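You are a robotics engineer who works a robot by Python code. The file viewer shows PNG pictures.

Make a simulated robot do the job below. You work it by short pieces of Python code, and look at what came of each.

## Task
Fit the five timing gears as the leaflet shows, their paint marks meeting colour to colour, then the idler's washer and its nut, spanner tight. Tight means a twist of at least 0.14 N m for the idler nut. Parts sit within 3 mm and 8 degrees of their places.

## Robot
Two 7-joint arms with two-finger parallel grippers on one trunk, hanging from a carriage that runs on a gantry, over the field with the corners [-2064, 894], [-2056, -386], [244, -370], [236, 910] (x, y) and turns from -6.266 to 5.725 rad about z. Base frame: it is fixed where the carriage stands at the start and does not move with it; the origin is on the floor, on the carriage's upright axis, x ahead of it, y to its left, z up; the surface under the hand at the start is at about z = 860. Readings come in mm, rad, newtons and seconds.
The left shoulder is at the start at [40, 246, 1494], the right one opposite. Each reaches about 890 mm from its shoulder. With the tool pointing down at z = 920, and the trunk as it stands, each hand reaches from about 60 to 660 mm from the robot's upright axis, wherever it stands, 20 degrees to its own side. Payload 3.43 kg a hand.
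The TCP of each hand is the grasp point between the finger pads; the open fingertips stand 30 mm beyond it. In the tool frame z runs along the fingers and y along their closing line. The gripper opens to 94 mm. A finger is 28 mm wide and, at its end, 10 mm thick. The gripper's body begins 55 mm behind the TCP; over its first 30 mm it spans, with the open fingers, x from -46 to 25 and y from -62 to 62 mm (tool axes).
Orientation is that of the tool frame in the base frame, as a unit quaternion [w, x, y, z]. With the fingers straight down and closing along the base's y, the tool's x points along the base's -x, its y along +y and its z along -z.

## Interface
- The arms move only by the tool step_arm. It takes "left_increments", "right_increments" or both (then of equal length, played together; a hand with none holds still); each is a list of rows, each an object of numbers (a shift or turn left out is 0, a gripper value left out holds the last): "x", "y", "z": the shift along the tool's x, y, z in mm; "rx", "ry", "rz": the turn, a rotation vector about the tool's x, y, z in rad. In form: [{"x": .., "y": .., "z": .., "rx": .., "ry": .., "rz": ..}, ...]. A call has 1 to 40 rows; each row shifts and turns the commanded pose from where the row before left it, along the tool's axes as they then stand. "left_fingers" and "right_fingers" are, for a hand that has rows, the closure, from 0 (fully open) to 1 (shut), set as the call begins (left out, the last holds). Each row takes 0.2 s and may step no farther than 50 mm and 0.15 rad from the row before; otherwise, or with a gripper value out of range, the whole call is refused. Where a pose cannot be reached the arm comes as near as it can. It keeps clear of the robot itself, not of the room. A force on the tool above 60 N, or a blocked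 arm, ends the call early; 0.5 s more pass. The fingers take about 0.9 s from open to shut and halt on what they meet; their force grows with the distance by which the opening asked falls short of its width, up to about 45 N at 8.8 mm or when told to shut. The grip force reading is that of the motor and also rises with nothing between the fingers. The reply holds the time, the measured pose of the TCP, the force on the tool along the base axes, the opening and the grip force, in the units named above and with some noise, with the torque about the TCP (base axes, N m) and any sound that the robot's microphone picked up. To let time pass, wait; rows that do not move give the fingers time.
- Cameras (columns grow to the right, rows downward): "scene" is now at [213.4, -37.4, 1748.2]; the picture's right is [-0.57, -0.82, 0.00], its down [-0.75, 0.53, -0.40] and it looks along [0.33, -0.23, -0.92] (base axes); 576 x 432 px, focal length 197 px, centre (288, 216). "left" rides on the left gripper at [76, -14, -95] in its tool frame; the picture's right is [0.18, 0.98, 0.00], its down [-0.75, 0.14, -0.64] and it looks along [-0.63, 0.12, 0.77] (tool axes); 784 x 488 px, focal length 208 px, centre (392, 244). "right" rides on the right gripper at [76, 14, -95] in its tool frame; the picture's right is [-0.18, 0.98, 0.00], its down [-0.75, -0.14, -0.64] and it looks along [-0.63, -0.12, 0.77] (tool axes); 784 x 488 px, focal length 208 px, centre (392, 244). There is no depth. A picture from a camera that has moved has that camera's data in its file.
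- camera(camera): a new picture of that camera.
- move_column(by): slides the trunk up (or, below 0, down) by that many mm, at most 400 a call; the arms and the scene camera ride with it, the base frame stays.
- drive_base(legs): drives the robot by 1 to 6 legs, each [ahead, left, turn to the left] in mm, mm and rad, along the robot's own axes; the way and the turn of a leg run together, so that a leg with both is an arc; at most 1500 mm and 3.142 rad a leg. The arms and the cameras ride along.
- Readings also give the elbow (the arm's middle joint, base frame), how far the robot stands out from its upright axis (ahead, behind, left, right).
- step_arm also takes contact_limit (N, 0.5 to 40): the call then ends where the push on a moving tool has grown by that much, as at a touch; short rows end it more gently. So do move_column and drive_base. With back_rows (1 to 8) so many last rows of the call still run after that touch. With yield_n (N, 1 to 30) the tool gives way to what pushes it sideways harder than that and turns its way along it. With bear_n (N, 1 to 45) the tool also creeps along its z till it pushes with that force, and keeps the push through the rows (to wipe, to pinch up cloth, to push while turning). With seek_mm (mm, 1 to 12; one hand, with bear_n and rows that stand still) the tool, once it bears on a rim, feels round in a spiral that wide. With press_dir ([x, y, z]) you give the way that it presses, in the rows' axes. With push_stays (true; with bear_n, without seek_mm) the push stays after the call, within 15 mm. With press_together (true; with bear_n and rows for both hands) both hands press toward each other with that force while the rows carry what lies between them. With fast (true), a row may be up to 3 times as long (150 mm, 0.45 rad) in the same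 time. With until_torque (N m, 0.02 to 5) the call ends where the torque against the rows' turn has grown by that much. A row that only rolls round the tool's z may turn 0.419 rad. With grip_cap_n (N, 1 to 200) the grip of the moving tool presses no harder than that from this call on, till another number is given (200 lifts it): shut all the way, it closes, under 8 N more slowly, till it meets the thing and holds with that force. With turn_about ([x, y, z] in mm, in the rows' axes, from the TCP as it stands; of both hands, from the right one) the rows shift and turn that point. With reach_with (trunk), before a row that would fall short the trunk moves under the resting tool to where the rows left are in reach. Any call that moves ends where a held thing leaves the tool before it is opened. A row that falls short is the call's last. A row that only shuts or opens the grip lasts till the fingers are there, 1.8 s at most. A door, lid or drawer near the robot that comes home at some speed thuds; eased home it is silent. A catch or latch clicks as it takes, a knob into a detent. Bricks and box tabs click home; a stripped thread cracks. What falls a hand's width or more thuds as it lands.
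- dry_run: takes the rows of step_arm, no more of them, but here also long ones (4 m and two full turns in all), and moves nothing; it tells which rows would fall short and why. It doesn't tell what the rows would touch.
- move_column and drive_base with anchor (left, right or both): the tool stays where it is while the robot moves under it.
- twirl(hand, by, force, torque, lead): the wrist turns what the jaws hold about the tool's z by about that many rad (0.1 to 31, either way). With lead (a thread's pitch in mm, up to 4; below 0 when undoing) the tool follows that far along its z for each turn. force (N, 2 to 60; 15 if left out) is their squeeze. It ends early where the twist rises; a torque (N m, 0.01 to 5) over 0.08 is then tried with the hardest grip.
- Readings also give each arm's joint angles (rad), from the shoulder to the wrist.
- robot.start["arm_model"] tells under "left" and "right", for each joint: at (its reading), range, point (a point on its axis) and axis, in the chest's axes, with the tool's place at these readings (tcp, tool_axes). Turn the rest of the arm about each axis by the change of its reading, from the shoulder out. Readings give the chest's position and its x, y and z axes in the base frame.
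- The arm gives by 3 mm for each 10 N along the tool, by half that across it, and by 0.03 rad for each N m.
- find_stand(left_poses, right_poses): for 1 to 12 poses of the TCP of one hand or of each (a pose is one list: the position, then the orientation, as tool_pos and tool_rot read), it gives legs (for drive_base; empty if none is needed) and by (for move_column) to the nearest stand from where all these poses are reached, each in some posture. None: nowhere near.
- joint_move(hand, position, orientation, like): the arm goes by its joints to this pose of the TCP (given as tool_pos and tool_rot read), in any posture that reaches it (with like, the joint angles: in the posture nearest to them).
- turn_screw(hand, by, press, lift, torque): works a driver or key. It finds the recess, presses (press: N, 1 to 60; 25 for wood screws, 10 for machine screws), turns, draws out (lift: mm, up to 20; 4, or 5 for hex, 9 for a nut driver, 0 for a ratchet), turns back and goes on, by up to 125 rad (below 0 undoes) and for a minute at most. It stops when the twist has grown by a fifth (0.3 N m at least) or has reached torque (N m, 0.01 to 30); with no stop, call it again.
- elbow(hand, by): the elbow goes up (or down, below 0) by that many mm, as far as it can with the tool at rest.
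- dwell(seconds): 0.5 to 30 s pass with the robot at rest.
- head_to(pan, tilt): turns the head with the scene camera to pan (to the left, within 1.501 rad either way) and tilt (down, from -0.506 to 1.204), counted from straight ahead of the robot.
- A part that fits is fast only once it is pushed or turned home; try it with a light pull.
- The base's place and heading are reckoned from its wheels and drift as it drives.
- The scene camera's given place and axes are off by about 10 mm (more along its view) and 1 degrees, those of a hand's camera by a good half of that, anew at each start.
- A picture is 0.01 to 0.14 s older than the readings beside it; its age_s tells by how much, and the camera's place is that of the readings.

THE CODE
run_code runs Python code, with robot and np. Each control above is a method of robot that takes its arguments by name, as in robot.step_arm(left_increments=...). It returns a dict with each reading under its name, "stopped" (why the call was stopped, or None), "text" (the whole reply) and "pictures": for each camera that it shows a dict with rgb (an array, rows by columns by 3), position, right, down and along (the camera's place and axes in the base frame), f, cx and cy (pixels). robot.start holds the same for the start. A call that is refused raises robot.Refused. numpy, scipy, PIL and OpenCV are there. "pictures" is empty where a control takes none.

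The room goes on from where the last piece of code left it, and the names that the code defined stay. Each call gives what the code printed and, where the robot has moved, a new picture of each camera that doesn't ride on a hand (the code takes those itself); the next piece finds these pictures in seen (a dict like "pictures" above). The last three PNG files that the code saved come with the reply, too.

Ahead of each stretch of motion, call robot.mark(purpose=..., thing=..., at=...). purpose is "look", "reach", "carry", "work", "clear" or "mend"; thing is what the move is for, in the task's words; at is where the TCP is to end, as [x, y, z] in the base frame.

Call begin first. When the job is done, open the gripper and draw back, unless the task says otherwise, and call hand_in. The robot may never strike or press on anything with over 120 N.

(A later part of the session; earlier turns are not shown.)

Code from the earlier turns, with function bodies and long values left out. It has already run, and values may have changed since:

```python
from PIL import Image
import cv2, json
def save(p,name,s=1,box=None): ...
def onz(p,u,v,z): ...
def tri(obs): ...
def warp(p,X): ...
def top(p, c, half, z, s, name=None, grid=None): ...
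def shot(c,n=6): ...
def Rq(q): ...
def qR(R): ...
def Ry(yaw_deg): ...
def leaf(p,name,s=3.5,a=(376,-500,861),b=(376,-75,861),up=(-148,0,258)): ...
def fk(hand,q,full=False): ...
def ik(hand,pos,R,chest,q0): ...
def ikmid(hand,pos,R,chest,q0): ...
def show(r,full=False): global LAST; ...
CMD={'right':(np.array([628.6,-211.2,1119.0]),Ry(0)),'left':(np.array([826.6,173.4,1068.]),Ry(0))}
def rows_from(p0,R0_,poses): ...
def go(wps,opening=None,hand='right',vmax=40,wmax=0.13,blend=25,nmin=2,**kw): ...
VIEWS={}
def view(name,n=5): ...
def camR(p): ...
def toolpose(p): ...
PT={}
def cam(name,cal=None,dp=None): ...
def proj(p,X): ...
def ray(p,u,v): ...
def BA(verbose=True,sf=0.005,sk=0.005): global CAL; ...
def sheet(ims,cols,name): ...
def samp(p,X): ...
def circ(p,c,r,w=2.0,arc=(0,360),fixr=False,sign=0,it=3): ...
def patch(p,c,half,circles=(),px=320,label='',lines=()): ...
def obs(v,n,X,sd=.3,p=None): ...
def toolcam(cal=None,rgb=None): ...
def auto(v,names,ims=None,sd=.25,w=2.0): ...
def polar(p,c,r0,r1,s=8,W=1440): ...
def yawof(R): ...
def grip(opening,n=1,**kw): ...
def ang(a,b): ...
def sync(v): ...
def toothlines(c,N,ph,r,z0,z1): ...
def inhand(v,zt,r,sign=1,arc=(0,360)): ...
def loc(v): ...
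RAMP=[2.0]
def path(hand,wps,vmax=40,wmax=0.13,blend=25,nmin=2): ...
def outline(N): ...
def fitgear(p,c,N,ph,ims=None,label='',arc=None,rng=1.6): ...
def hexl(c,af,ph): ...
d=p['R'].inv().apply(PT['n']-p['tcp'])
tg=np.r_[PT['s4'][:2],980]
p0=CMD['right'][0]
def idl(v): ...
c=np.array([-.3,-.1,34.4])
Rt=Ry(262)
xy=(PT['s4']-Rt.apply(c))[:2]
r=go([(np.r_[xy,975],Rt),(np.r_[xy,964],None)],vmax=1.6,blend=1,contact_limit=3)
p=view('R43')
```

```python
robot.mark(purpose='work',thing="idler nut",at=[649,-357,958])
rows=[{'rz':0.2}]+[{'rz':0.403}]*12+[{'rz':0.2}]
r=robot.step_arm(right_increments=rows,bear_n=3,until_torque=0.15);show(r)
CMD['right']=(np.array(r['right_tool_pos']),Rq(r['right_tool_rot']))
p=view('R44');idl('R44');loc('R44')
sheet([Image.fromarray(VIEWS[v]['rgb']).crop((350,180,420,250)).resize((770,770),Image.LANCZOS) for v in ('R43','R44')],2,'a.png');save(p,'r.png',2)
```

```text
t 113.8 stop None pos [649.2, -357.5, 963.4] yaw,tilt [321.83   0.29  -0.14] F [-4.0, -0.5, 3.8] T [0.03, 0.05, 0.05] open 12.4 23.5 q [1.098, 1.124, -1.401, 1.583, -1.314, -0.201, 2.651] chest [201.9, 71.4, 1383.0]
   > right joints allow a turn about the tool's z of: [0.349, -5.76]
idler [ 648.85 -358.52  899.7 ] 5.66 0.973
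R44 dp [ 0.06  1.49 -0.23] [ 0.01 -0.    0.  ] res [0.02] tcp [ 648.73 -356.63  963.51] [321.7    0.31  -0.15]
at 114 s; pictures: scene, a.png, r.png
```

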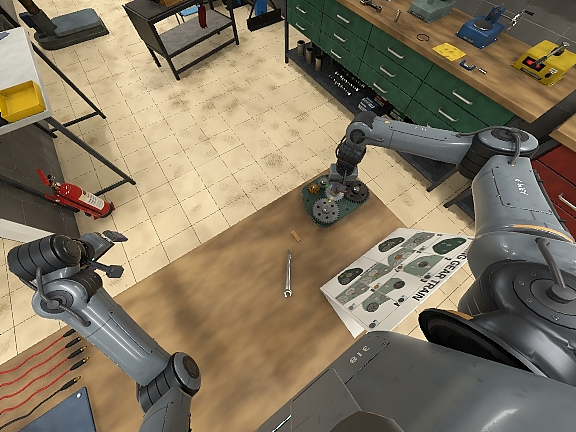

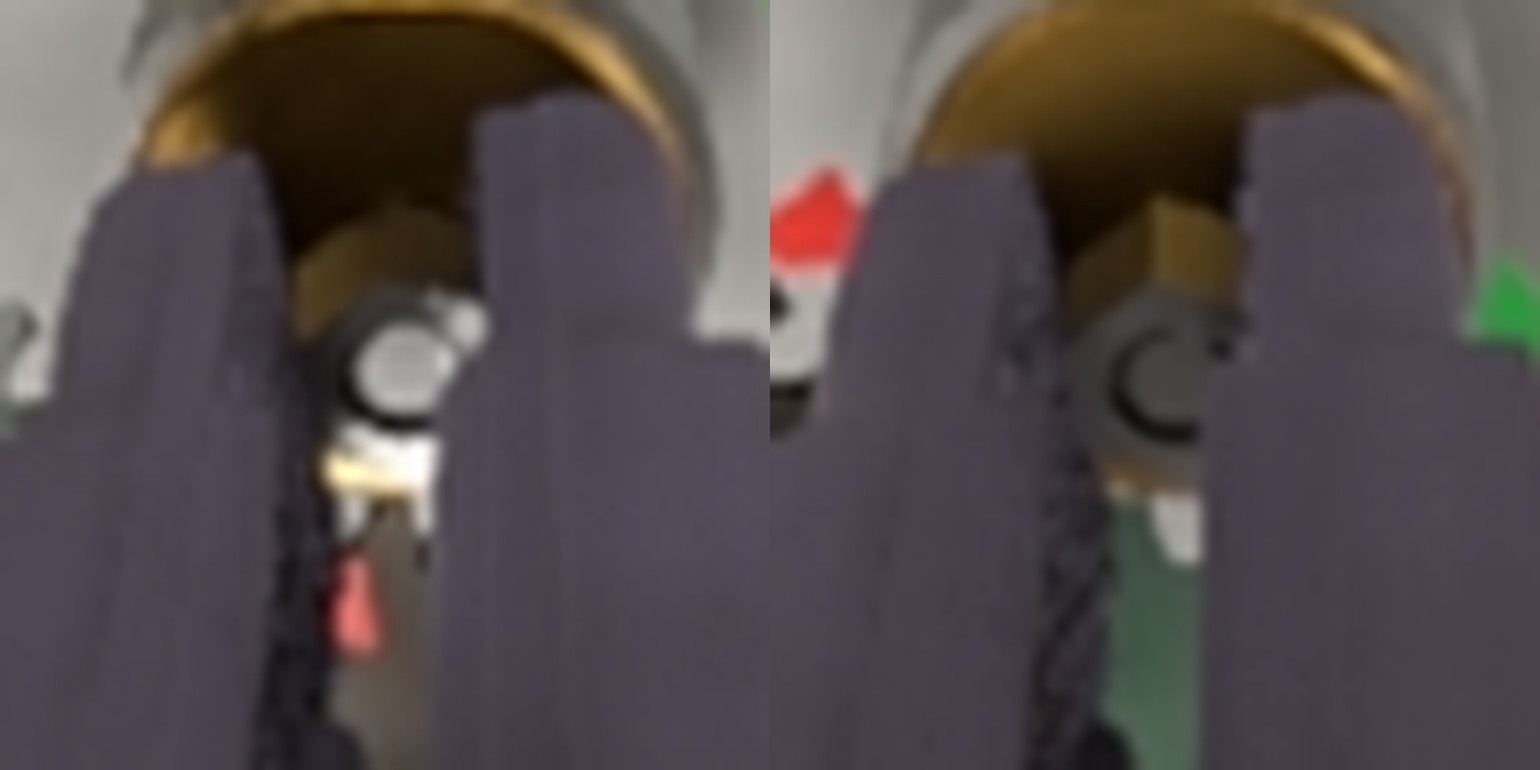

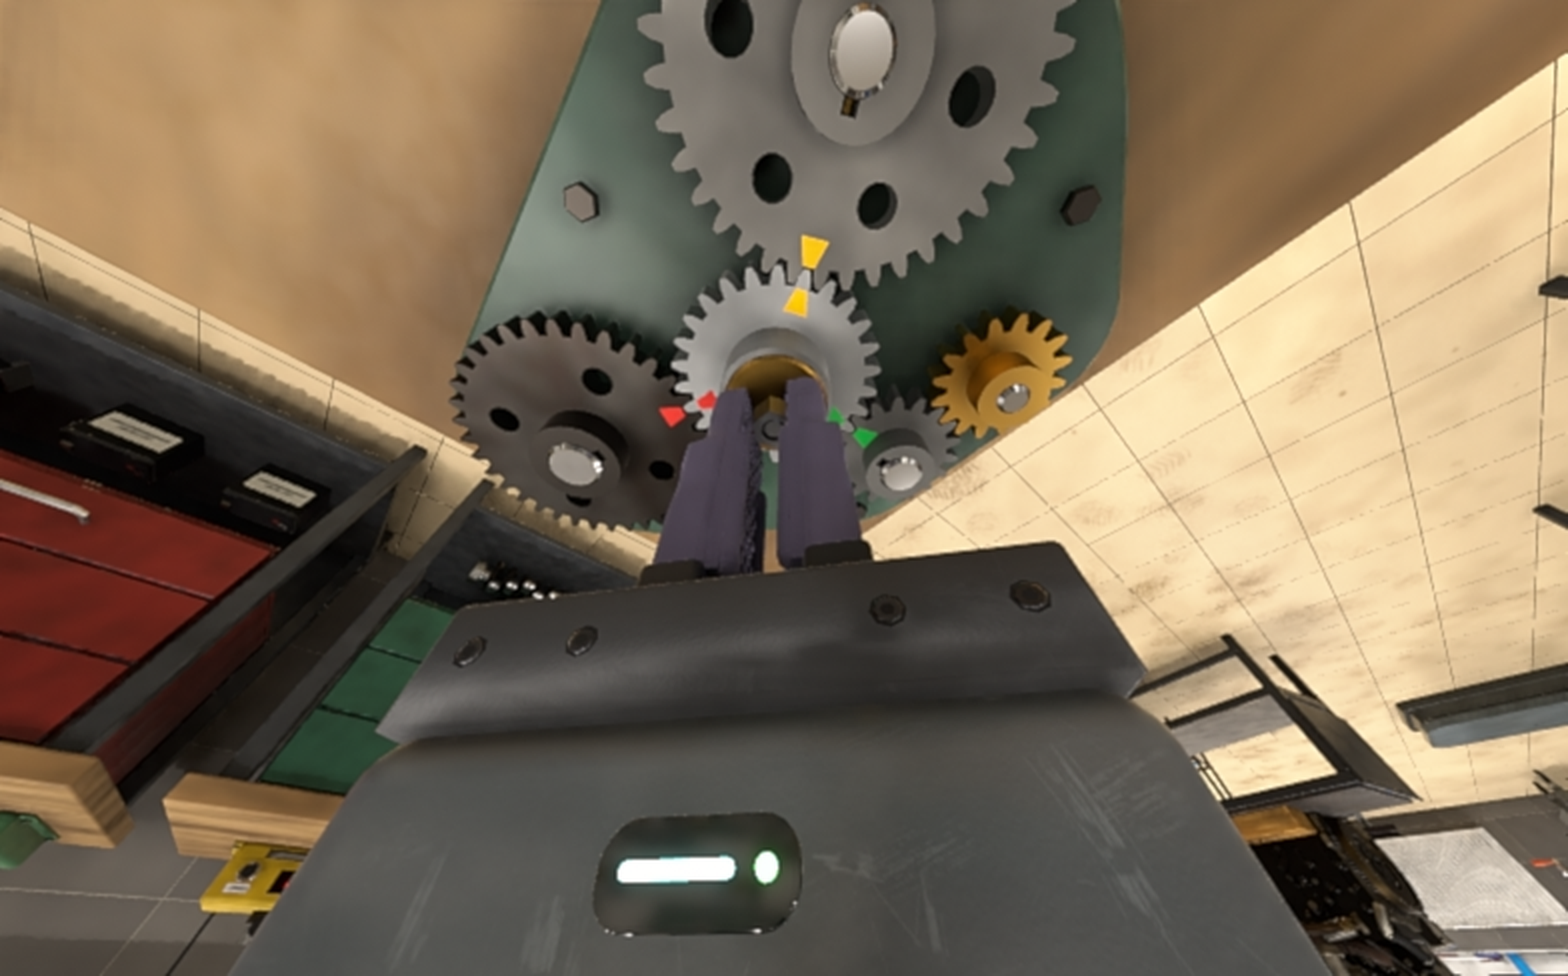

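```python
r=robot.twirl(hand='right',by=15.7,force=15,torque=0.06,lead=1.25);show(r)
CMD['right']=(np.array(r['right_tool_pos']),Rq(r['right_tool_rot']))
p=view('R45');idl('R45');loc('R45')
sheet([Image.fromarray(VIEWS[v]['rgb']).crop((350,180,420,250)).resize((770,770),Image.LANCZOS) for v in ('R44','R45')],2,'a.png')
```

```text
t 175.0 stop None pos [647.9, -360.4, 957.0] yaw,tilt [295.32  -0.11   0.61] F [1.5, -0.7, 0.3] T [-0.01, 0.02, 0.04] open 20.8 0.2 q [0.754, 1.065, -0.922, 1.531, -1.452, -0.347, 3.018] chest [203.3, 72.8, 1383.1]
   > left_mean force: [0.04, -0.02, 0.1]
   > right_mean force: [0.12, 1.65, 1.5]
   > fingers rolled: 15.324
   > strokes: 13
idler [ 648.78 -358.57  899.7 ] 6.0 0.934
R45 dp [ 0.2   1.55 -0.3 ] [ 0.01 -0.    0.  ] res [0.03] tcp [ 648.   -358.33  957.  ] [295.27   0.04   0.46]
at 175 s; pictures: scene, a.png
```

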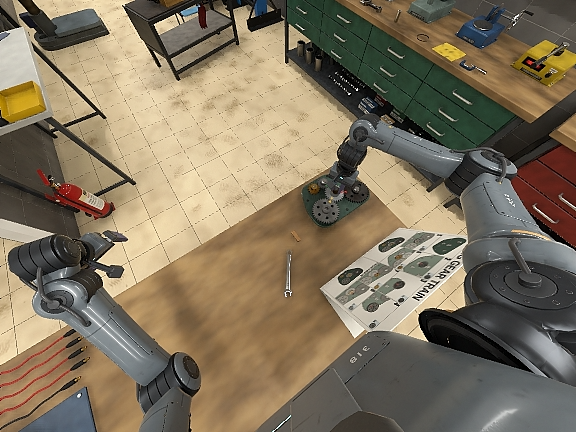

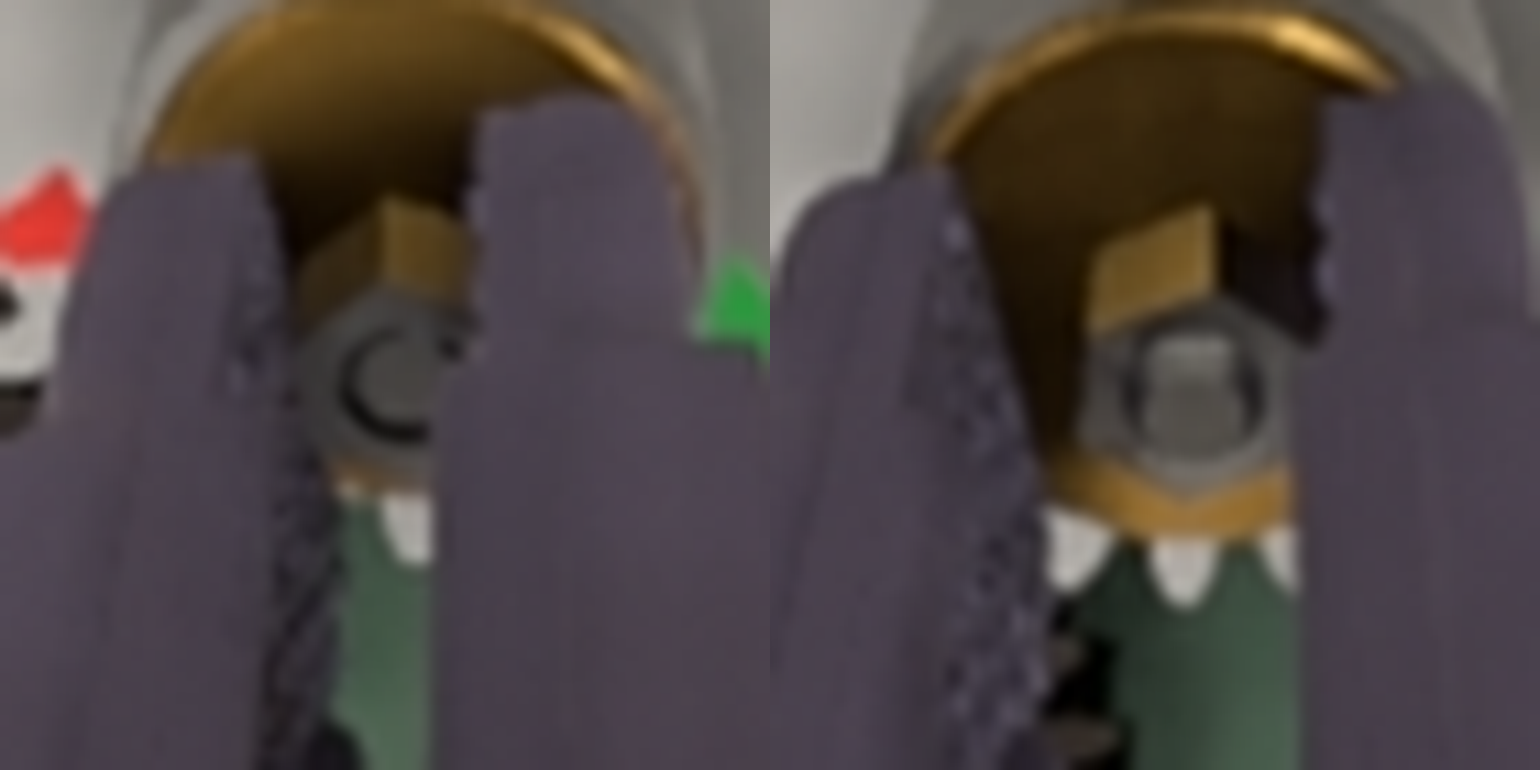

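```python
def fithex(p,c,ph0=None,af=13.2,zr=None,ims=None,label=''):
    # fit top hexagon: free in-plane centre and phase; then height from the known axis
    half=14;s=16;I=np.asarray(top(p,c[:2],half,c[2],s)).astype(np.float32)
    def at(Z): return cv2.remap(I,((half-Z.imag)*s-.5).astype(np.float32),((half-Z.real)*s-.5).astype(np.float32),cv2.INTER_LINEAR)
    E=np.exp(1j*np.pi/3*np.arange(6))[:,None];Pn=(af/2+1j*np.linspace(-3.2,3.2,9))*E;Nn=E*np.ones(9)
    def sc(x):
        e=np.exp(1j*np.radians(x[2]));o=x[0]+1j*x[1]
        return -np.mean(np.sqrt(np.linalg.norm(at((Pn-.45*Nn)*e+o)-at((Pn+.45*Nn)*e+o),axis=2)+4))
    g=np.arange(-2,2.01,.25);phs=np.arange(0,60,3) if ph0 is None else ph0+np.arange(-12,12.1,3)
    best=min((sc((a,b,d)),(a,b,d)) for a in g for b in g for d in phs)
    from scipy.optimize import minimize
    x0=np.array(best[1]);x=minimize(sc,x0,method='Nelder-Mead',options=dict(initial_simplex=np.r_[[x0],x0+np.diag([.2,.2,2])])).x
    cc=np.array([c[0]+x[0],c[1]+x[1],c[2]]);o=p['position'];d=cc-o;t=((PT['s4'][:2]-o[:2])@d[:2])/(d[:2]@d[:2]);X=o+t*d
    print(label,'hex',cc,'flats normal',round(x[2]%60,1),'on axis',X)
    if ims is not None: ims.append(patch(p,cc,16,px=600,lines=hexl(cc,af,x[2]),circles=[(PT['s4'],3.1)],label=label))
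    return X,x[2]%60
ims=[]
fithex(cam('R44'),np.r_[PT['s4'][:2],938.5],52,ims=ims,label='R44');fithex(cam('R45'),np.r_[PT['s4'][:2],934.5],ims=ims,label='R45')
sheet(ims,2,'a.png')
```

```text
R44 hex [ 649.01 -357.82  938.5 ] flats normal 4.7 on axis [ 648.87 -357.64  938.85]
R45 hex [ 648.84 -357.5   934.5 ] flats normal 5.5 on axis [ 648.83 -357.46  934.57]
at 175 s; pictures: a.png
```

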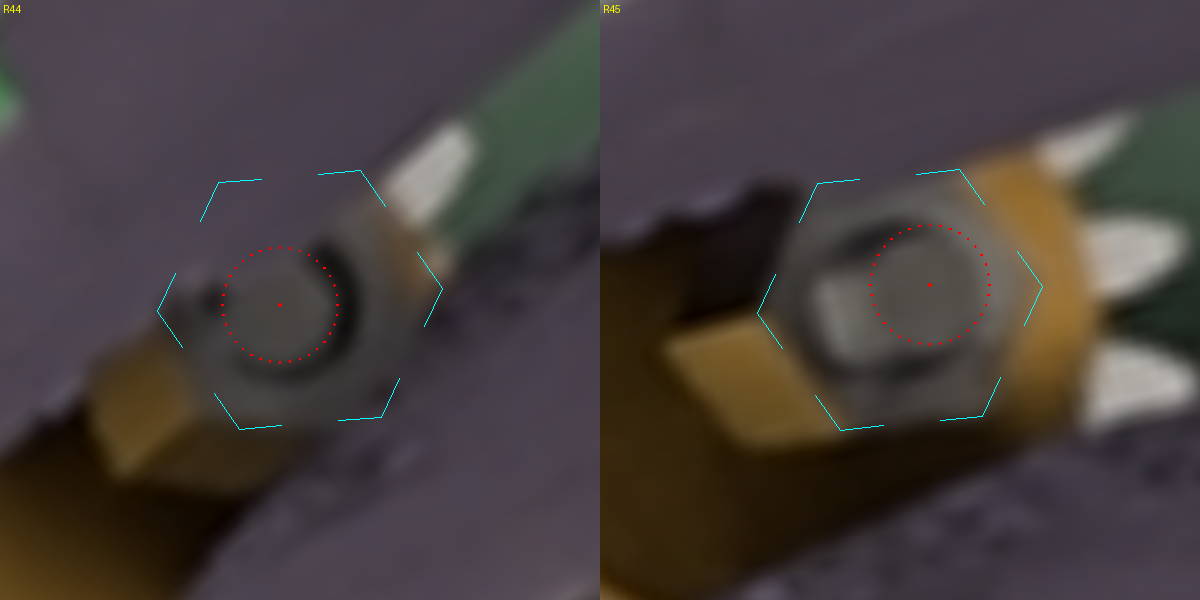

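```python
def roll_rows(a,first=0.0,m=0.41):
    # pure rolls adding up to a, eased at the end
    s=np.sign(a);a=abs(a);n=int(np.ceil(a/m+(.5 if first else 1)));w=np.ones(n);w[-1]=.5
    if not first: w[0]=.5
    return [{'rz':float(s*a*k/w.sum())} for k in w]
def windback(pos,deg,opening=22):
    p0,R0_=CMD['right'];y0=yawof(R0_)[0]
    rows=rows_from(p0,R0_,[(np.array(pos),Ry(y0+8))])+roll_rows(-np.radians(deg-8),1)
    r=robot.step_arm(right_increments=rows);show(r);CMD['right']=(np.array(pos),Ry(y0+deg));return r
sync('R45');y0=yawof(CMD['right'][1])[0]
r=windback([649.1,-357.2,959.3],(216-y0)%360)
p=view('R46');idl('R46');loc('R46');ims=[]
fithex(cam('R46'),np.r_[PT['s4'][:2],934.5],6,ims=ims,label='R46')
assert np.linalg.norm(cam('R46')['tcp'][:2]-PT['s4'][:2])<1.6
r=grip(0,n=1,grip_cap_n=15)
r=robot.step_arm(right_increments=roll_rows(np.radians(240),m=.35),bear_n=2,until_torque=0.07);show(r)
CMD['right']=(np.array(r['right_tool_pos']),Rq(r['right_tool_rot']))
p=view('R47');idl('R47');loc('R47')
fithex(cam('R47'),np.r_[PT['s4'][:2],933.5],yawof(cam('R47')['R'])[0]+90,ims=ims,label='R47');sheet(ims,2,'a.png')
```

```text
t 178.1 stop None pos [649.2, -355.6, 958.9] yaw,tilt [216.25   0.    -0.  ] F [-1.2, 0.2, 0.5] T [-0.01, -0.05, 0.03] open 20.8 0.0 q [1.29, 1.126, -1.686, 1.597, -1.204, -0.129, -1.745] chest [203.3, 72.9, 1382.8]
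   > right joints allow a turn about the tool's z of: [4.712, -1.222]
idler [ 648.08 -355.87  899.7 ] 5.48 0.94
R46 dp [ 1.1  -1.15 -0.16] [-0.01 -0.01  0.  ] res [0.03] tcp [ 650.33 -356.98  959.06] [215.96   0.06   0.08]
R46 hex [ 649.13 -357.48  934.5 ] flats normal 8.7 on axis [ 649.24 -357.44  934.68]
t 179.5 stop None pos [649.2, -355.5, 959.1] yaw,tilt [216.36   0.     0.  ] F [0.4, 0.4, -0.2] T [-0.05, -0.04, 0.01] open 12.7 12.2 q [1.29, 1.126, -1.686, 1.599, -1.204, -0.131, -1.745] chest [203.3, 72.9, 1382.8]
   > left_mean force: [-0.06, -0.02, 0.0]
   > right_mean force: [0.13, 0.18, 0.06]
   > right joints allow a turn about the tool's z of: [4.712, -1.222]
t 182.6 stop None pos [649.2, -357.4, 957.8] yaw,tilt [335.65  -0.02   0.11] F [-2.4, -0.4, 0.5] T [-0.03, 0.06, 0.02] open 12.7 12.0 q [0.918, 1.101, -1.161, 1.559, -1.379, -0.274, 2.368] chest [203.0, 72.8, 1382.8]
   > right joints allow a turn about the tool's z of: [0.698, -5.411]
idler [ 649.34 -357.69  899.7 ] 5.78 0.982
R47 dp [-0.41  0.62 -0.3 ] [0. 0. 0.] res [0.02] tcp [ 648.38 -356.72  957.78] [335.44   0.19  -0.1 ]
R47 hex [ 649.13 -357.46  933.5 ] flats normal 4.9 on axis [ 649.14 -357.47  933.49]
at 183 s; pictures: scene, a.png
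```

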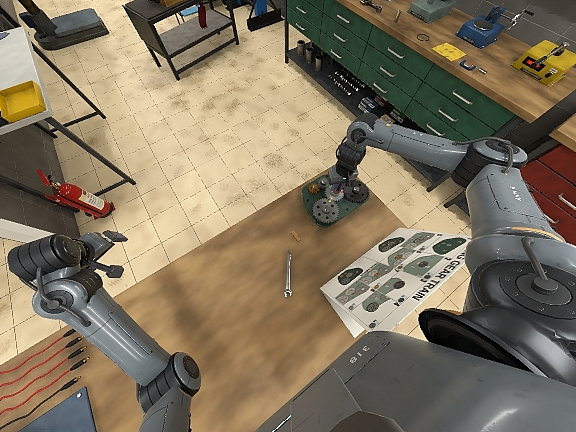

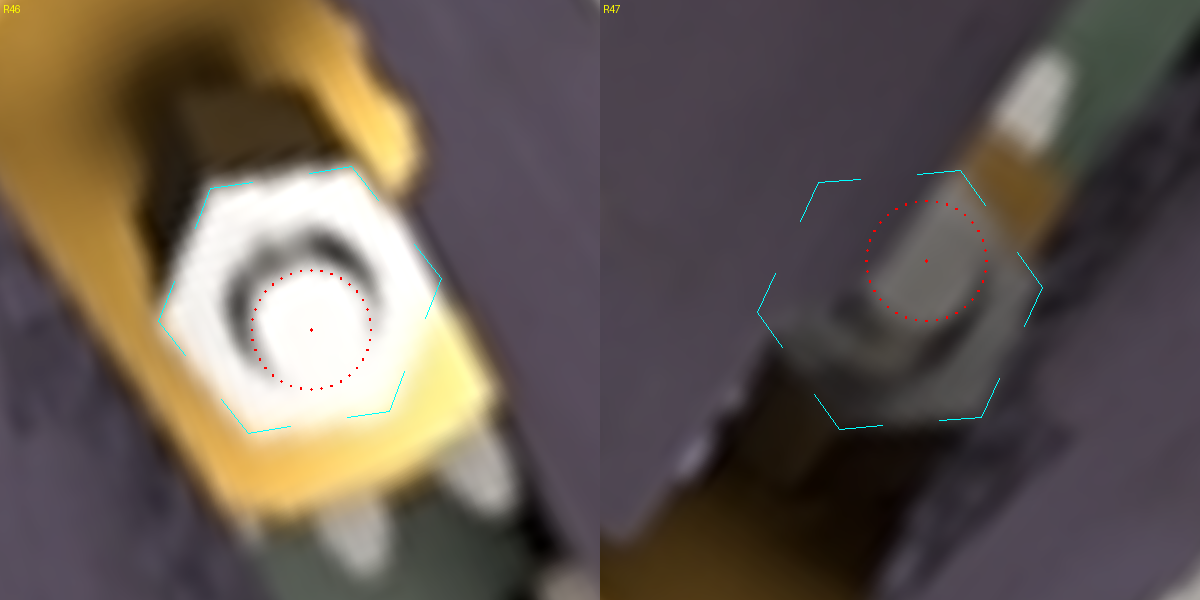

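```python
r=grip(22)
sync('R47')
r=windback([648.8,-357.0,958.8],240.3)
p=view('R48');idl('R48');loc('R48');ims=[]
fithex(cam('R48'),np.r_[PT['s4'][:2],933.5],6,ims=ims,label='R48')
assert np.linalg.norm(cam('R48')['tcp'][:2]-PT['s4'][:2])<1.8
r=grip(0,n=1,grip_cap_n=15)
r=robot.step_arm(right_increments=roll_rows(np.radians(240),m=.25),bear_n=2,until_torque=0.07);show(r)
CMD['right']=(np.array(r['right_tool_pos']),Rq(r['right_tool_rot']))
p=view('R49');idl('R49');loc('R49')
fithex(cam('R49'),np.r_[PT['s4'][:2],932.7],yawof(cam('R49')['R'])[0]+90,ims=ims,label='R49');sheet(ims,2,'a.png')
```

```text
t 183.3 stop None pos [648.4, -356.9, 958.0] yaw,tilt [335.99   0.11   0.02] F [0.2, -0.1, -0.3] T [0.0, -0.02, -0.01] open 21.5 0.1 q [0.92, 1.098, -1.162, 1.553, -1.381, -0.274, 2.36] chest [203.3, 72.9, 1382.8]
   > left_mean force: [0.1, -0.11, -0.05]
   > right_mean force: [-1.6, -0.47, 0.31]
   > right joints allow a turn about the tool's z of: [0.698, -5.411]
t 186.1 stop None pos [650.4, -356.9, 960.4] yaw,tilt [216.25  -0.22   0.07] F [0.3, -0.3, 0.1] T [-0.03, 0.01, -0.01] open 21.5 0.0 q [1.258, 1.129, -1.642, 1.6, -1.216, -0.143, -1.754] chest [203.4, 72.9, 1382.7]
   > right joints allow a turn about the tool's z of: [4.887, -1.222]
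idler [ 648.39 -357.08  899.7 ] 5.48 0.917
R48 dp [ 0.75  0.02 -0.25] [ 0.   -0.01  0.  ] res [0.02] tcp [ 650.81 -356.98  960.15] [216.24  -0.18   0.14]
R48 hex [ 648.97 -357.79  933.5 ] flats normal 7.6 on axis [ 649.32 -357.64  934.11]
t 187.5 stop None pos [649.5, -356.9, 960.5] yaw,tilt [216.25  -0.11   0.04] F [0.3, -0.1, 0.4] T [-0.02, 0.04, -0.04] open 12.6 12.6 q [1.257, 1.129, -1.642, 1.599, -1.215, -0.143, -1.754] chest [203.3, 72.9, 1382.7]
   > left_mean force: [-0.01, -0.12, 0.14]
   > right_mean force: [-0.18, 0.04, -0.19]
   > right joints allow a turn about the tool's z of: [4.887, -1.222]
t 188.6 stop stopped in row 3 (right hand): the torque grew by the amount asked; the commanded pose is now the measured one pos [649.5, -357.1, 960.4] yaw,tilt [203.9   -0.22   0.05] F [-0.6, 0.2, -0.5] T [-0.02, 0.04, 0.02] open 12.6 12.7 q [1.23, 1.129, -1.604, 1.595, -1.229, -0.154, -1.545] chest [203.3, 72.9, 1382.7]
   > right joints allow a turn about the tool's z of: [4.538, -1.396]
   > stopped in row 3 (right hand): the torque grew by the amount asked; the commanded pose is now the measured one
idler [ 648.05 -357.75  899.7 ] 5.46 0.942
R49 dp [ 1.04  0.63 -0.37] [ 0.   -0.01 -0.  ] res [0.03] tcp [ 650.39 -357.24  958.95] [203.75  -0.2    0.03]
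R49 hex [ 648.36 -357.43  932.7 ] flats normal 54.6 on axis [ 649.19 -357.26  934.02]
at 189 s; pictures: scene, a.png
```

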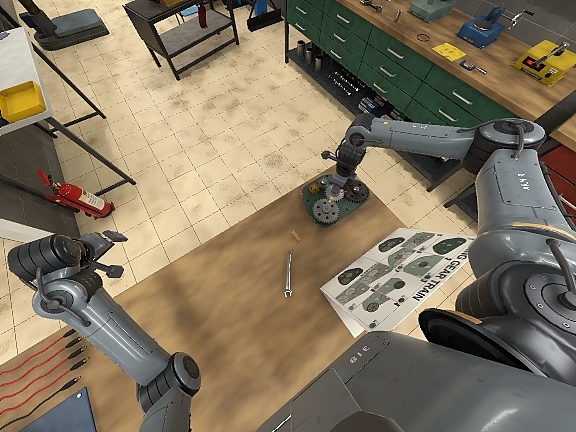

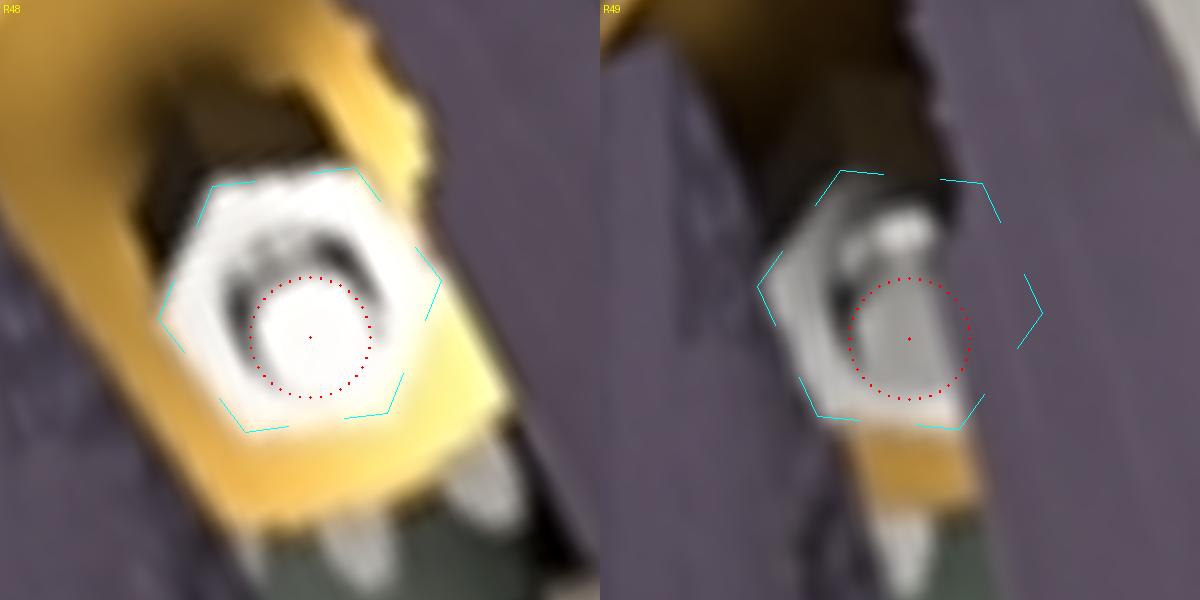

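```python
r=robot.step_arm(right_increments=[{'rz':.04},{'rz':.06},{'rz':.08},{'rz':.1}]+roll_rows(np.radians(210),1,m=.16),bear_n=2,until_torque=0.11);show(r)
CMD['right']=(np.array(r['right_tool_pos']),Rq(r['right_tool_rot']))
p=view('R50');idl('R50');loc('R50');ims=[]
fithex(cam('R50'),np.r_[PT['s4'][:2],933.2],yawof(cam('R50')['R'])[0]+90,ims=ims,label='R50');ims.append(Image.fromarray(p['rgb']).crop((340,160,440,260)).resize((600,600),Image.LANCZOS));sheet(ims,2,'a.png')
```

```text
t 189.7 stop stopped in row 3 (right hand): the torque grew by the amount asked; the commanded pose is now the measured one pos [649.5, -357.1, 960.4] yaw,tilt [198.89  -0.24  -0.08] F [-0.2, 0.3, 0.9] T [-0.01, 0.04, -0.01] open 12.6 12.5 q [1.222, 1.129, -1.592, 1.593, -1.232, -0.157, -1.459] chest [203.3, 72.9, 1382.6]
   > right joints allow a turn about the tool's z of: [4.538, -1.571]
   > stopped in row 3 (right hand): the torque grew by the amount asked; the commanded pose is now the measured one
idler [ 648.06 -357.09  899.7 ] 5.61 0.921
R50 dp [ 1.05 -0.02 -0.31] [-0.   -0.01  0.  ] res [0.02] tcp [ 650.76 -357.18  959.89] [198.76  -0.23  -0.02]
R50 hex [ 648.36 -357.29  933.2 ] flats normal 49.5 on axis [ 649.19 -357.2   934.51]
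at 190 s; pictures: scene, a.png
```

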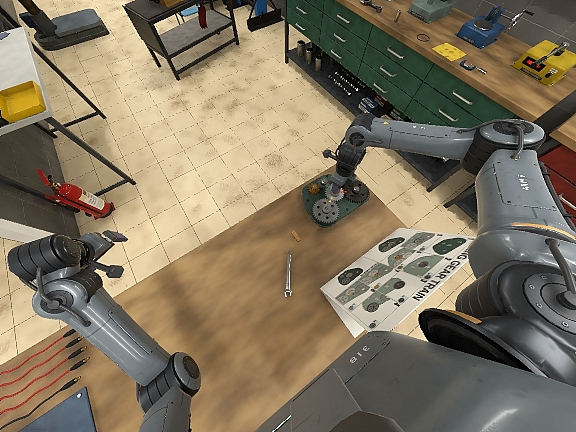

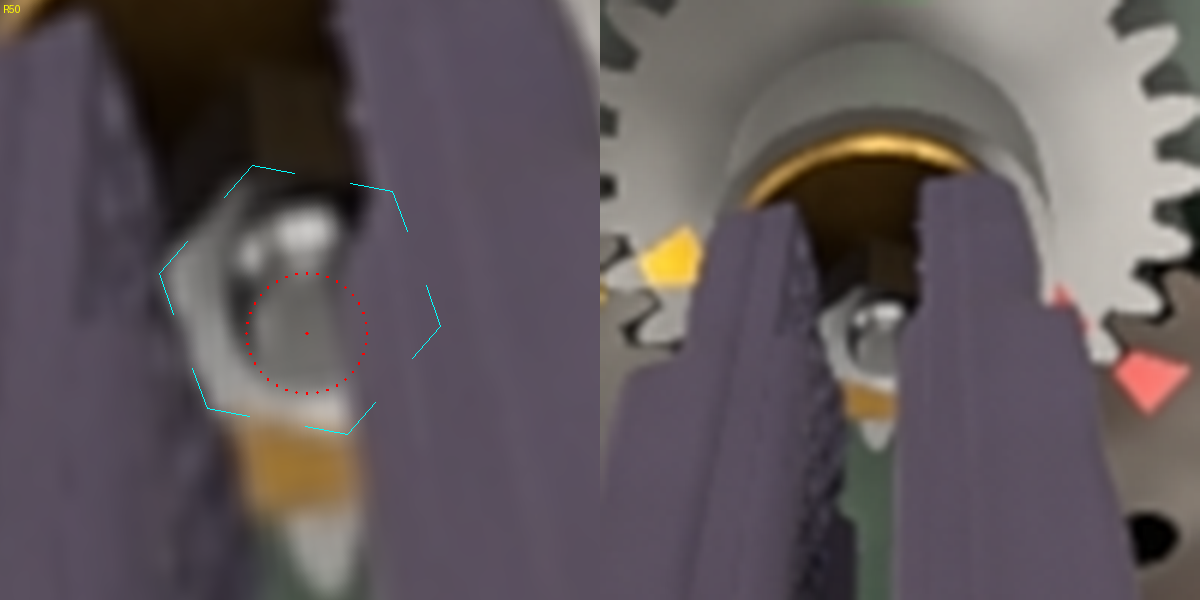

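```python
ims=[patch(cam(v),np.array([551.4,-55.2,866]),22,px=400,label=v) for v in ('R2','R39','R20','R33')]
ims+=[patch(cam(v),np.array([432,28,864]),30,px=400,label=v) for v in ('R0','R39','R10','R23')]
sheet(ims,4,'a.png')
sheet([top(cam(v),(490,-12),(90,75),863,5,None,10) for v in ('R39','R0')],2,'b.png')
```

```text
at 190 s; pictures: a.png, b.png
```

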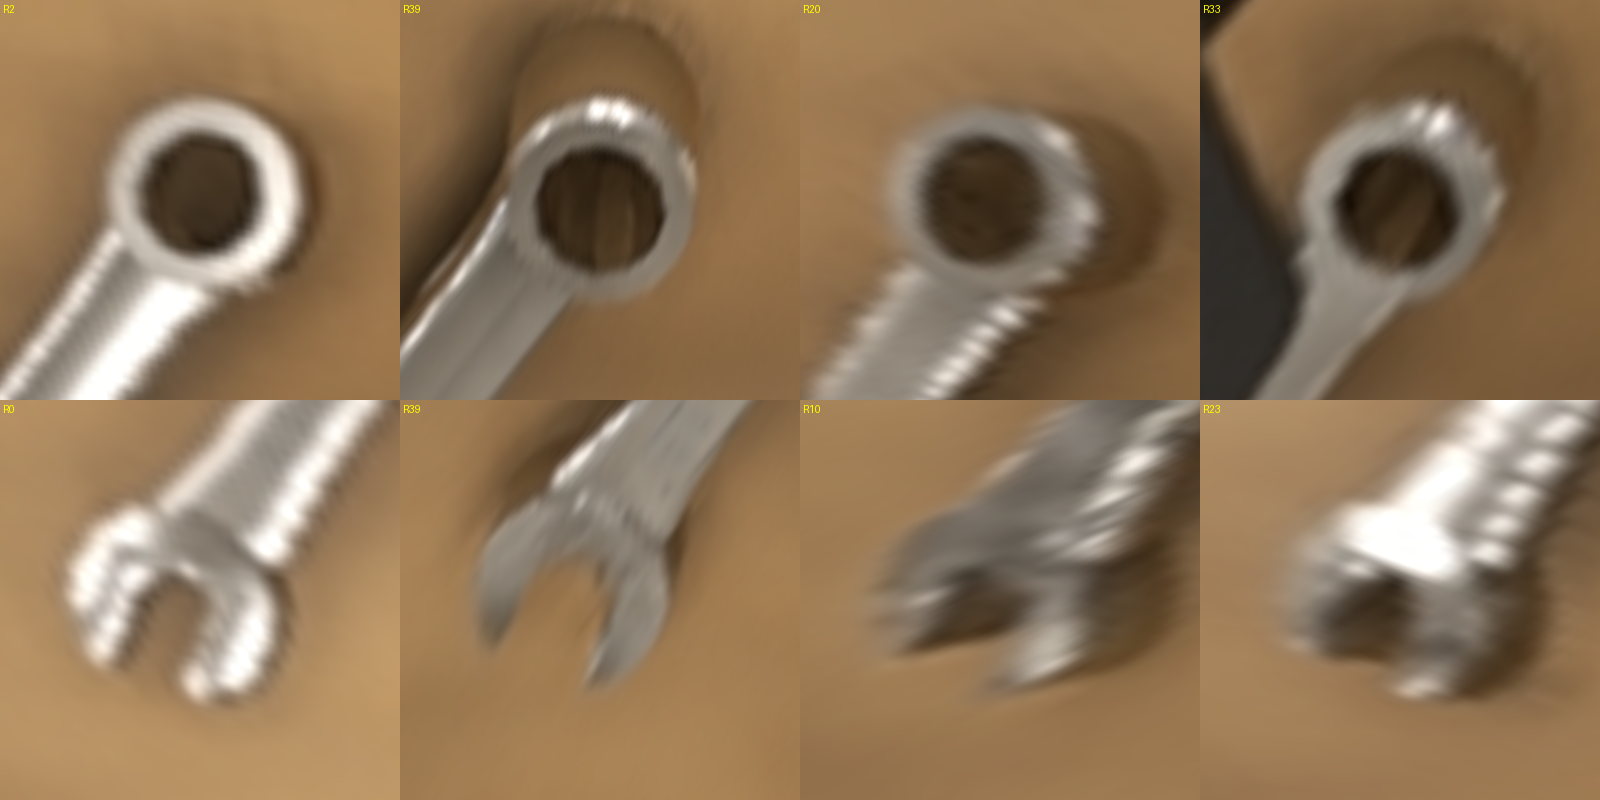

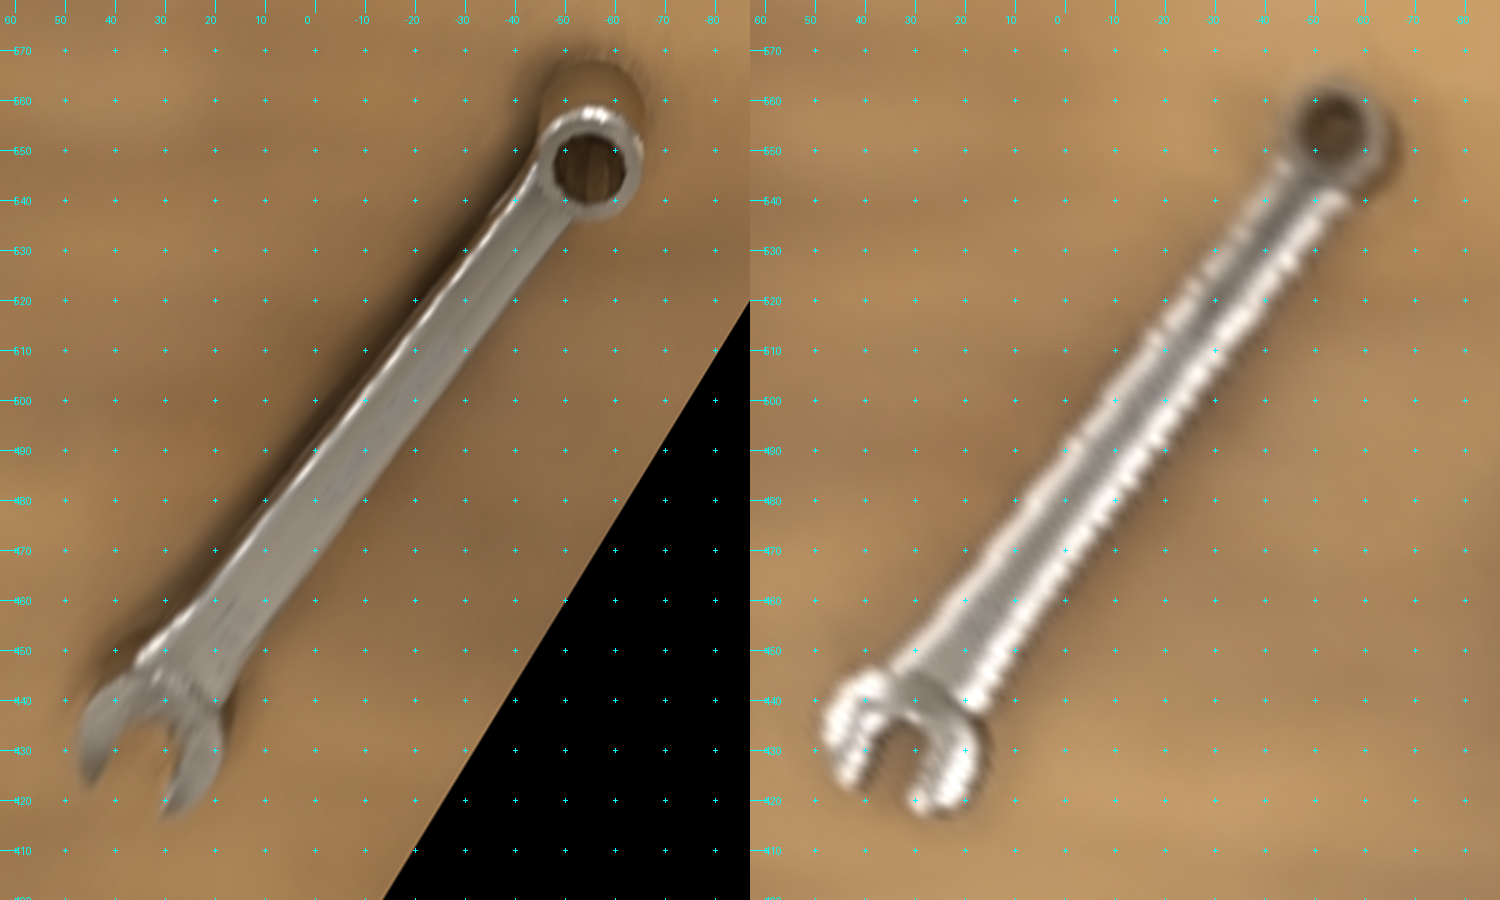

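```python
SG=np.array([482.5,-4.3])
p0=CMD['right'][0]
wps=[(np.r_[p0[:2],1002],Ry(204)),(np.r_[SG,965],Ry(318)),(np.r_[SG,915],Ry(323))]
rows,_=path('right',wps,vmax=36,wmax=.145,blend=26);t=robot.dry_run(right_increments=rows)['text'];print(len(rows),t)
assert 'every row' in t
robot.mark(purpose='clear',thing="idler nut",at=[649,-357,995])
r=grip(34);p=view('R51');idl('R51');loc('R51');ims=[]
NX,NPH=fithex(cam('R51'),np.r_[PT['s4'][:2],933.5],49,ims=ims,label='R51')
robot.mark(purpose='reach',thing="spanner",at=[SG[0],SG[1],891])
r=go(wps,vmax=36,wmax=.145,blend=26)
p=view('R52');save(p,'r.png',2)
sheet([top(cam('R52'),(490,-12),(90,75),863.8,5,None,10)]+ims,2,'a.png')
```

```text
18 every row is in reach
t 190.7 stop None pos [649.5, -357.2, 960.3] yaw,tilt [198.89  -0.13  -0.09] F [-0.5, 0.3, 0.2] T [0.0, -0.03, 0.01] open 33.4 0.0 q [1.222, 1.129, -1.592, 1.593, -1.232, -0.157, -1.459] chest [203.3, 72.9, 1382.7]
   > left_mean force: [-0.02, 0.2, 0.01]
   > right_mean force: [-0.13, 0.03, -0.08]
   > right joints allow a turn about the tool's z of: [4.538, -1.571]
idler [ 648.13 -357.23  899.7 ] 5.65 0.918
R51 dp [ 0.99  0.11 -0.31] [ 0.   -0.01 -0.  ] res [0.02] tcp [ 650.63 -357.15  959.8 ] [198.76  -0.22  -0.02]
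R51 hex [ 648.7  -357.41  933.5 ] flats normal 49.7 on axis [ 649.21 -357.36  934.31]
t 194.9 stop None pos [482.1, -5.7, 913.8] yaw,tilt [323.28  -0.11  -0.04] F [-0.2, 0.1, -0.7] T [0.03, -0.03, 0.03] open 33.4 0.0 q [1.319, 0.339, -2.04, 2.03, -1.164, -0.454, -2.414] chest [203.3, 72.9, 1383.0]
   > right joints allow a turn about the tool's z of: [5.411, -0.698]
at 195 s; pictures: scene, r.png, a.png
```

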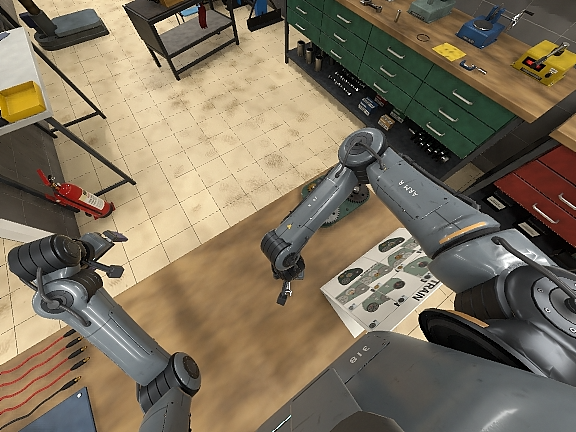

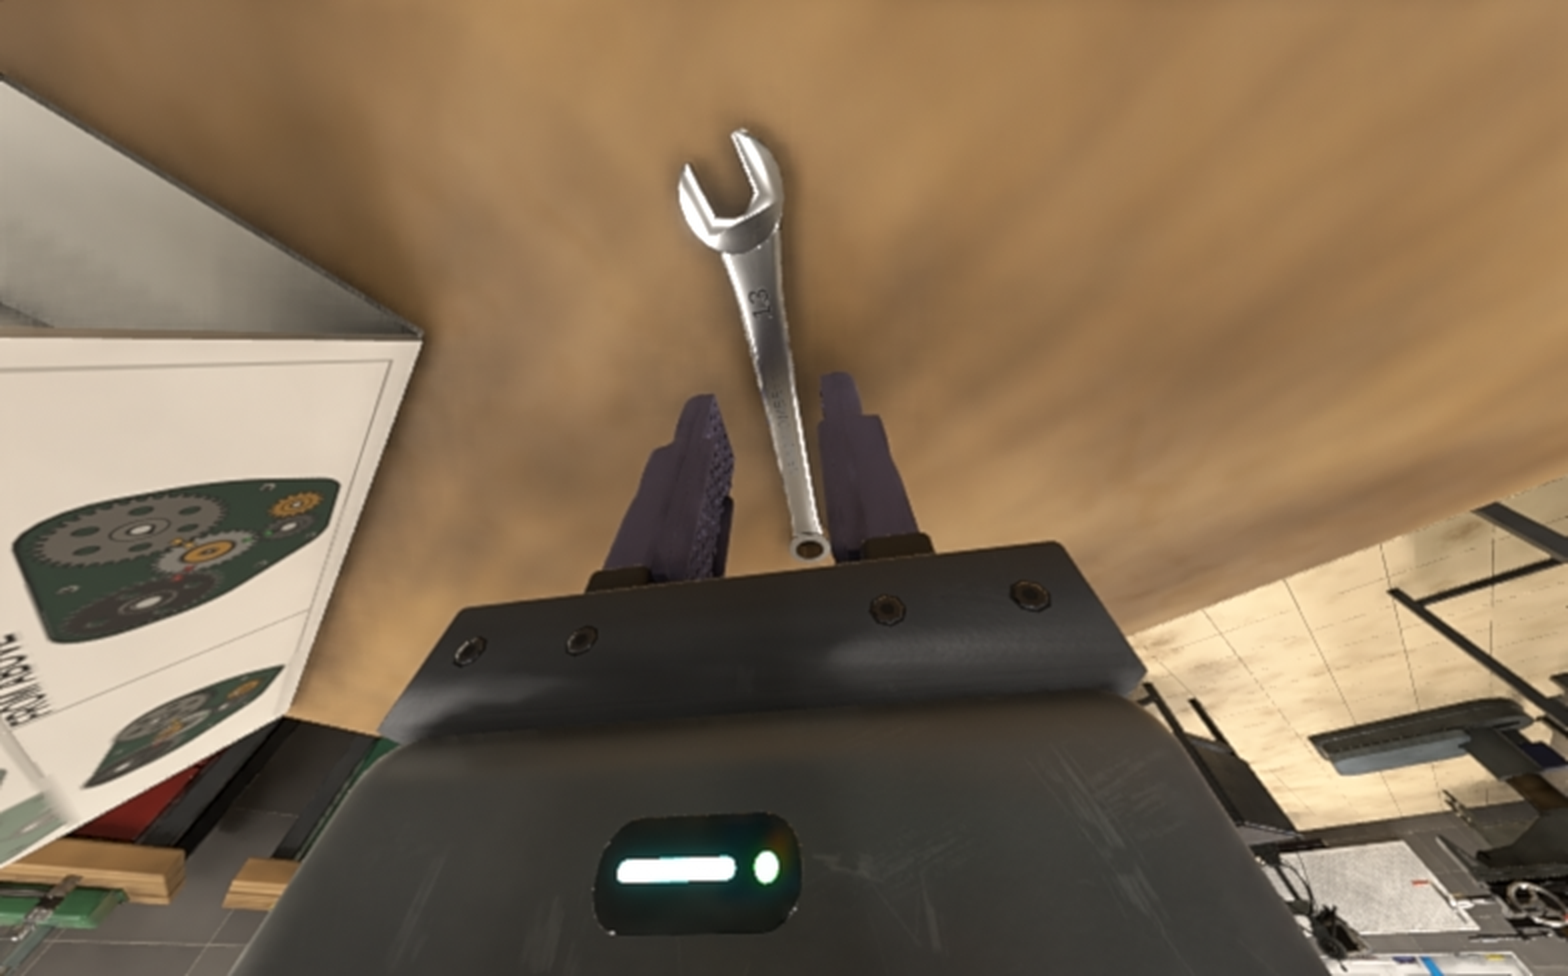

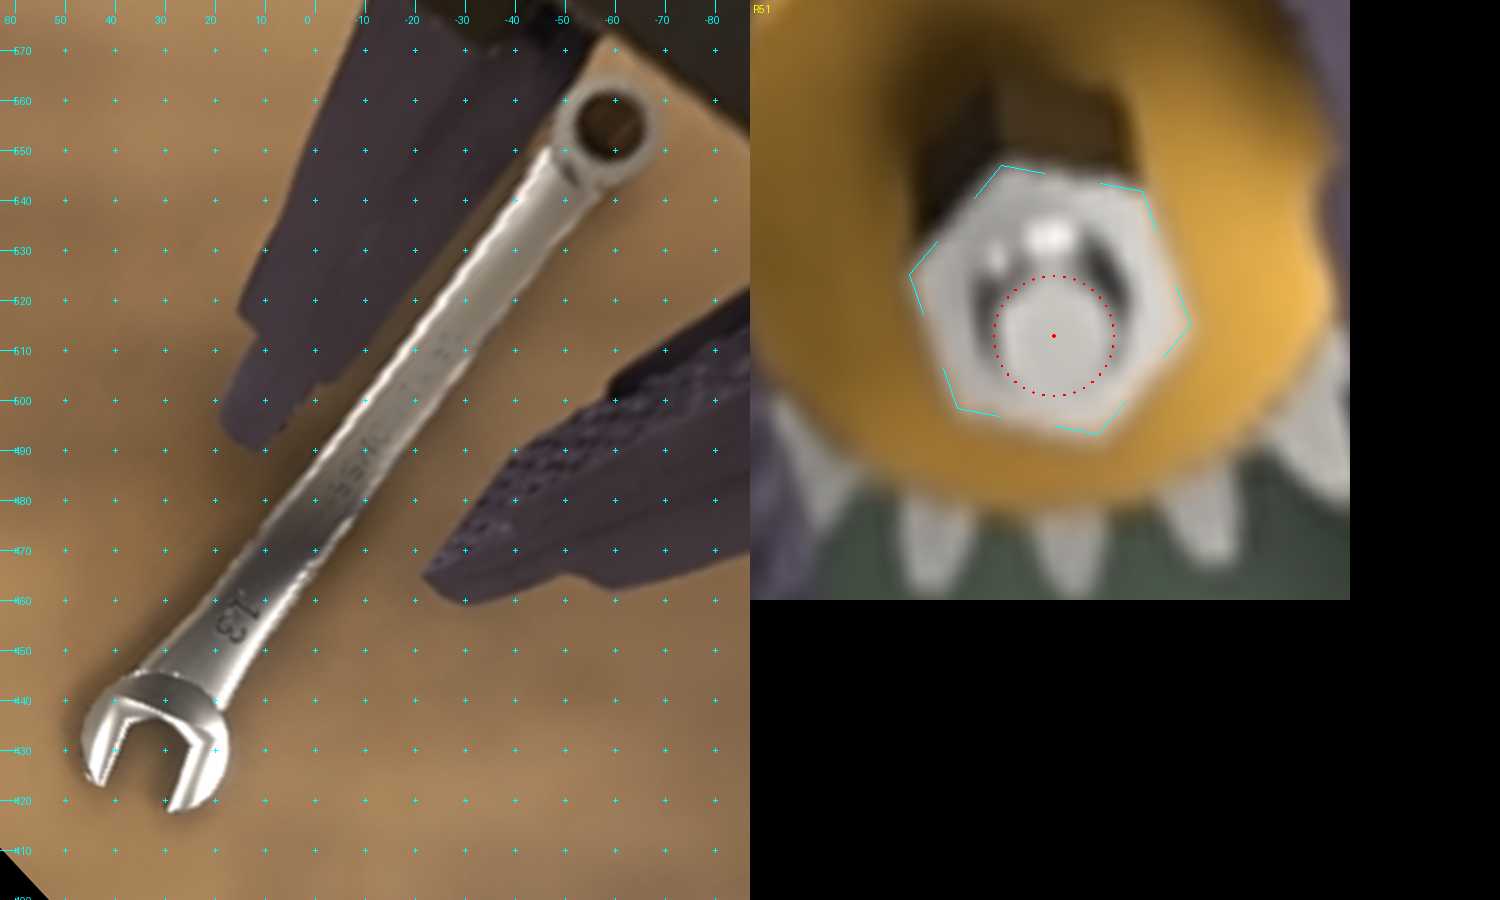

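```python
sync('R52')
r=go([(np.array([482.3,-4.8,897]),Ry(322.8)),(np.array([482.3,-4.8,887]),None)],vmax=4,blend=3,contact_limit=3,opening=26)
assert 888<r['right_tool_pos'][2]<893
r=grip(0,n=4,grip_cap_n=200);p=view('R53');SPK=(np.array(r['right_tool_pos']),Rq(r['right_tool_rot']))
def tooltop(v,c,half,z,s,grid=5): return top(toolcam(rgb=VIEWS[v]['rgb']),c,half,z,s,None,grid)
sheet([tooltop('R53',(62,0),25,26.8,16),Image.fromarray(p['rgb']).crop((280,40,500,300)).resize((677,800),Image.LANCZOS)],2,'a.png')
```

```text
t 197.2 stop stopped in row 9 (right hand): the force on the tool changed by as much as was asked; the commanded pose now lies on the row's line, as far along as the tool got pos [482.1, -4.1, 889.6] yaw,tilt [322.66  -0.04   0.11] F [-0.6, 0.0, 0.3] T [0.0, 0.03, 0.02] open 27.4 0.2 q [1.276, 0.326, -2.063, 1.967, -1.119, -0.478, -2.461] chest [203.3, 72.9, 1383.0]
   > right joints allow a turn about the tool's z of: [5.585, -0.698]
   > stopped in row 9 (right hand): the force on the tool changed by as much as was asked; the commanded pose now lies on the row's line, as far along as the tool got
t 198.6 stop None pos [483.2, -4.5, 889.3] yaw,tilt [322.66  -0.04   0.11] F [-0.6, 0.5, 1.0] T [0.0, 0.0, 0.02] open 13.0 45.0 q [1.278, 0.328, -2.063, 1.965, -1.117, -0.476, -2.464] chest [203.3, 72.8, 1383.0]
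   > left_mean force: [-0.2, 0.03, 0.38]
   > right_mean force: [-0.1, -0.08, -0.03]
   > right joints allow a turn about the tool's z of: [5.585, -0.698]
at 199 s; pictures: scene, a.png
```

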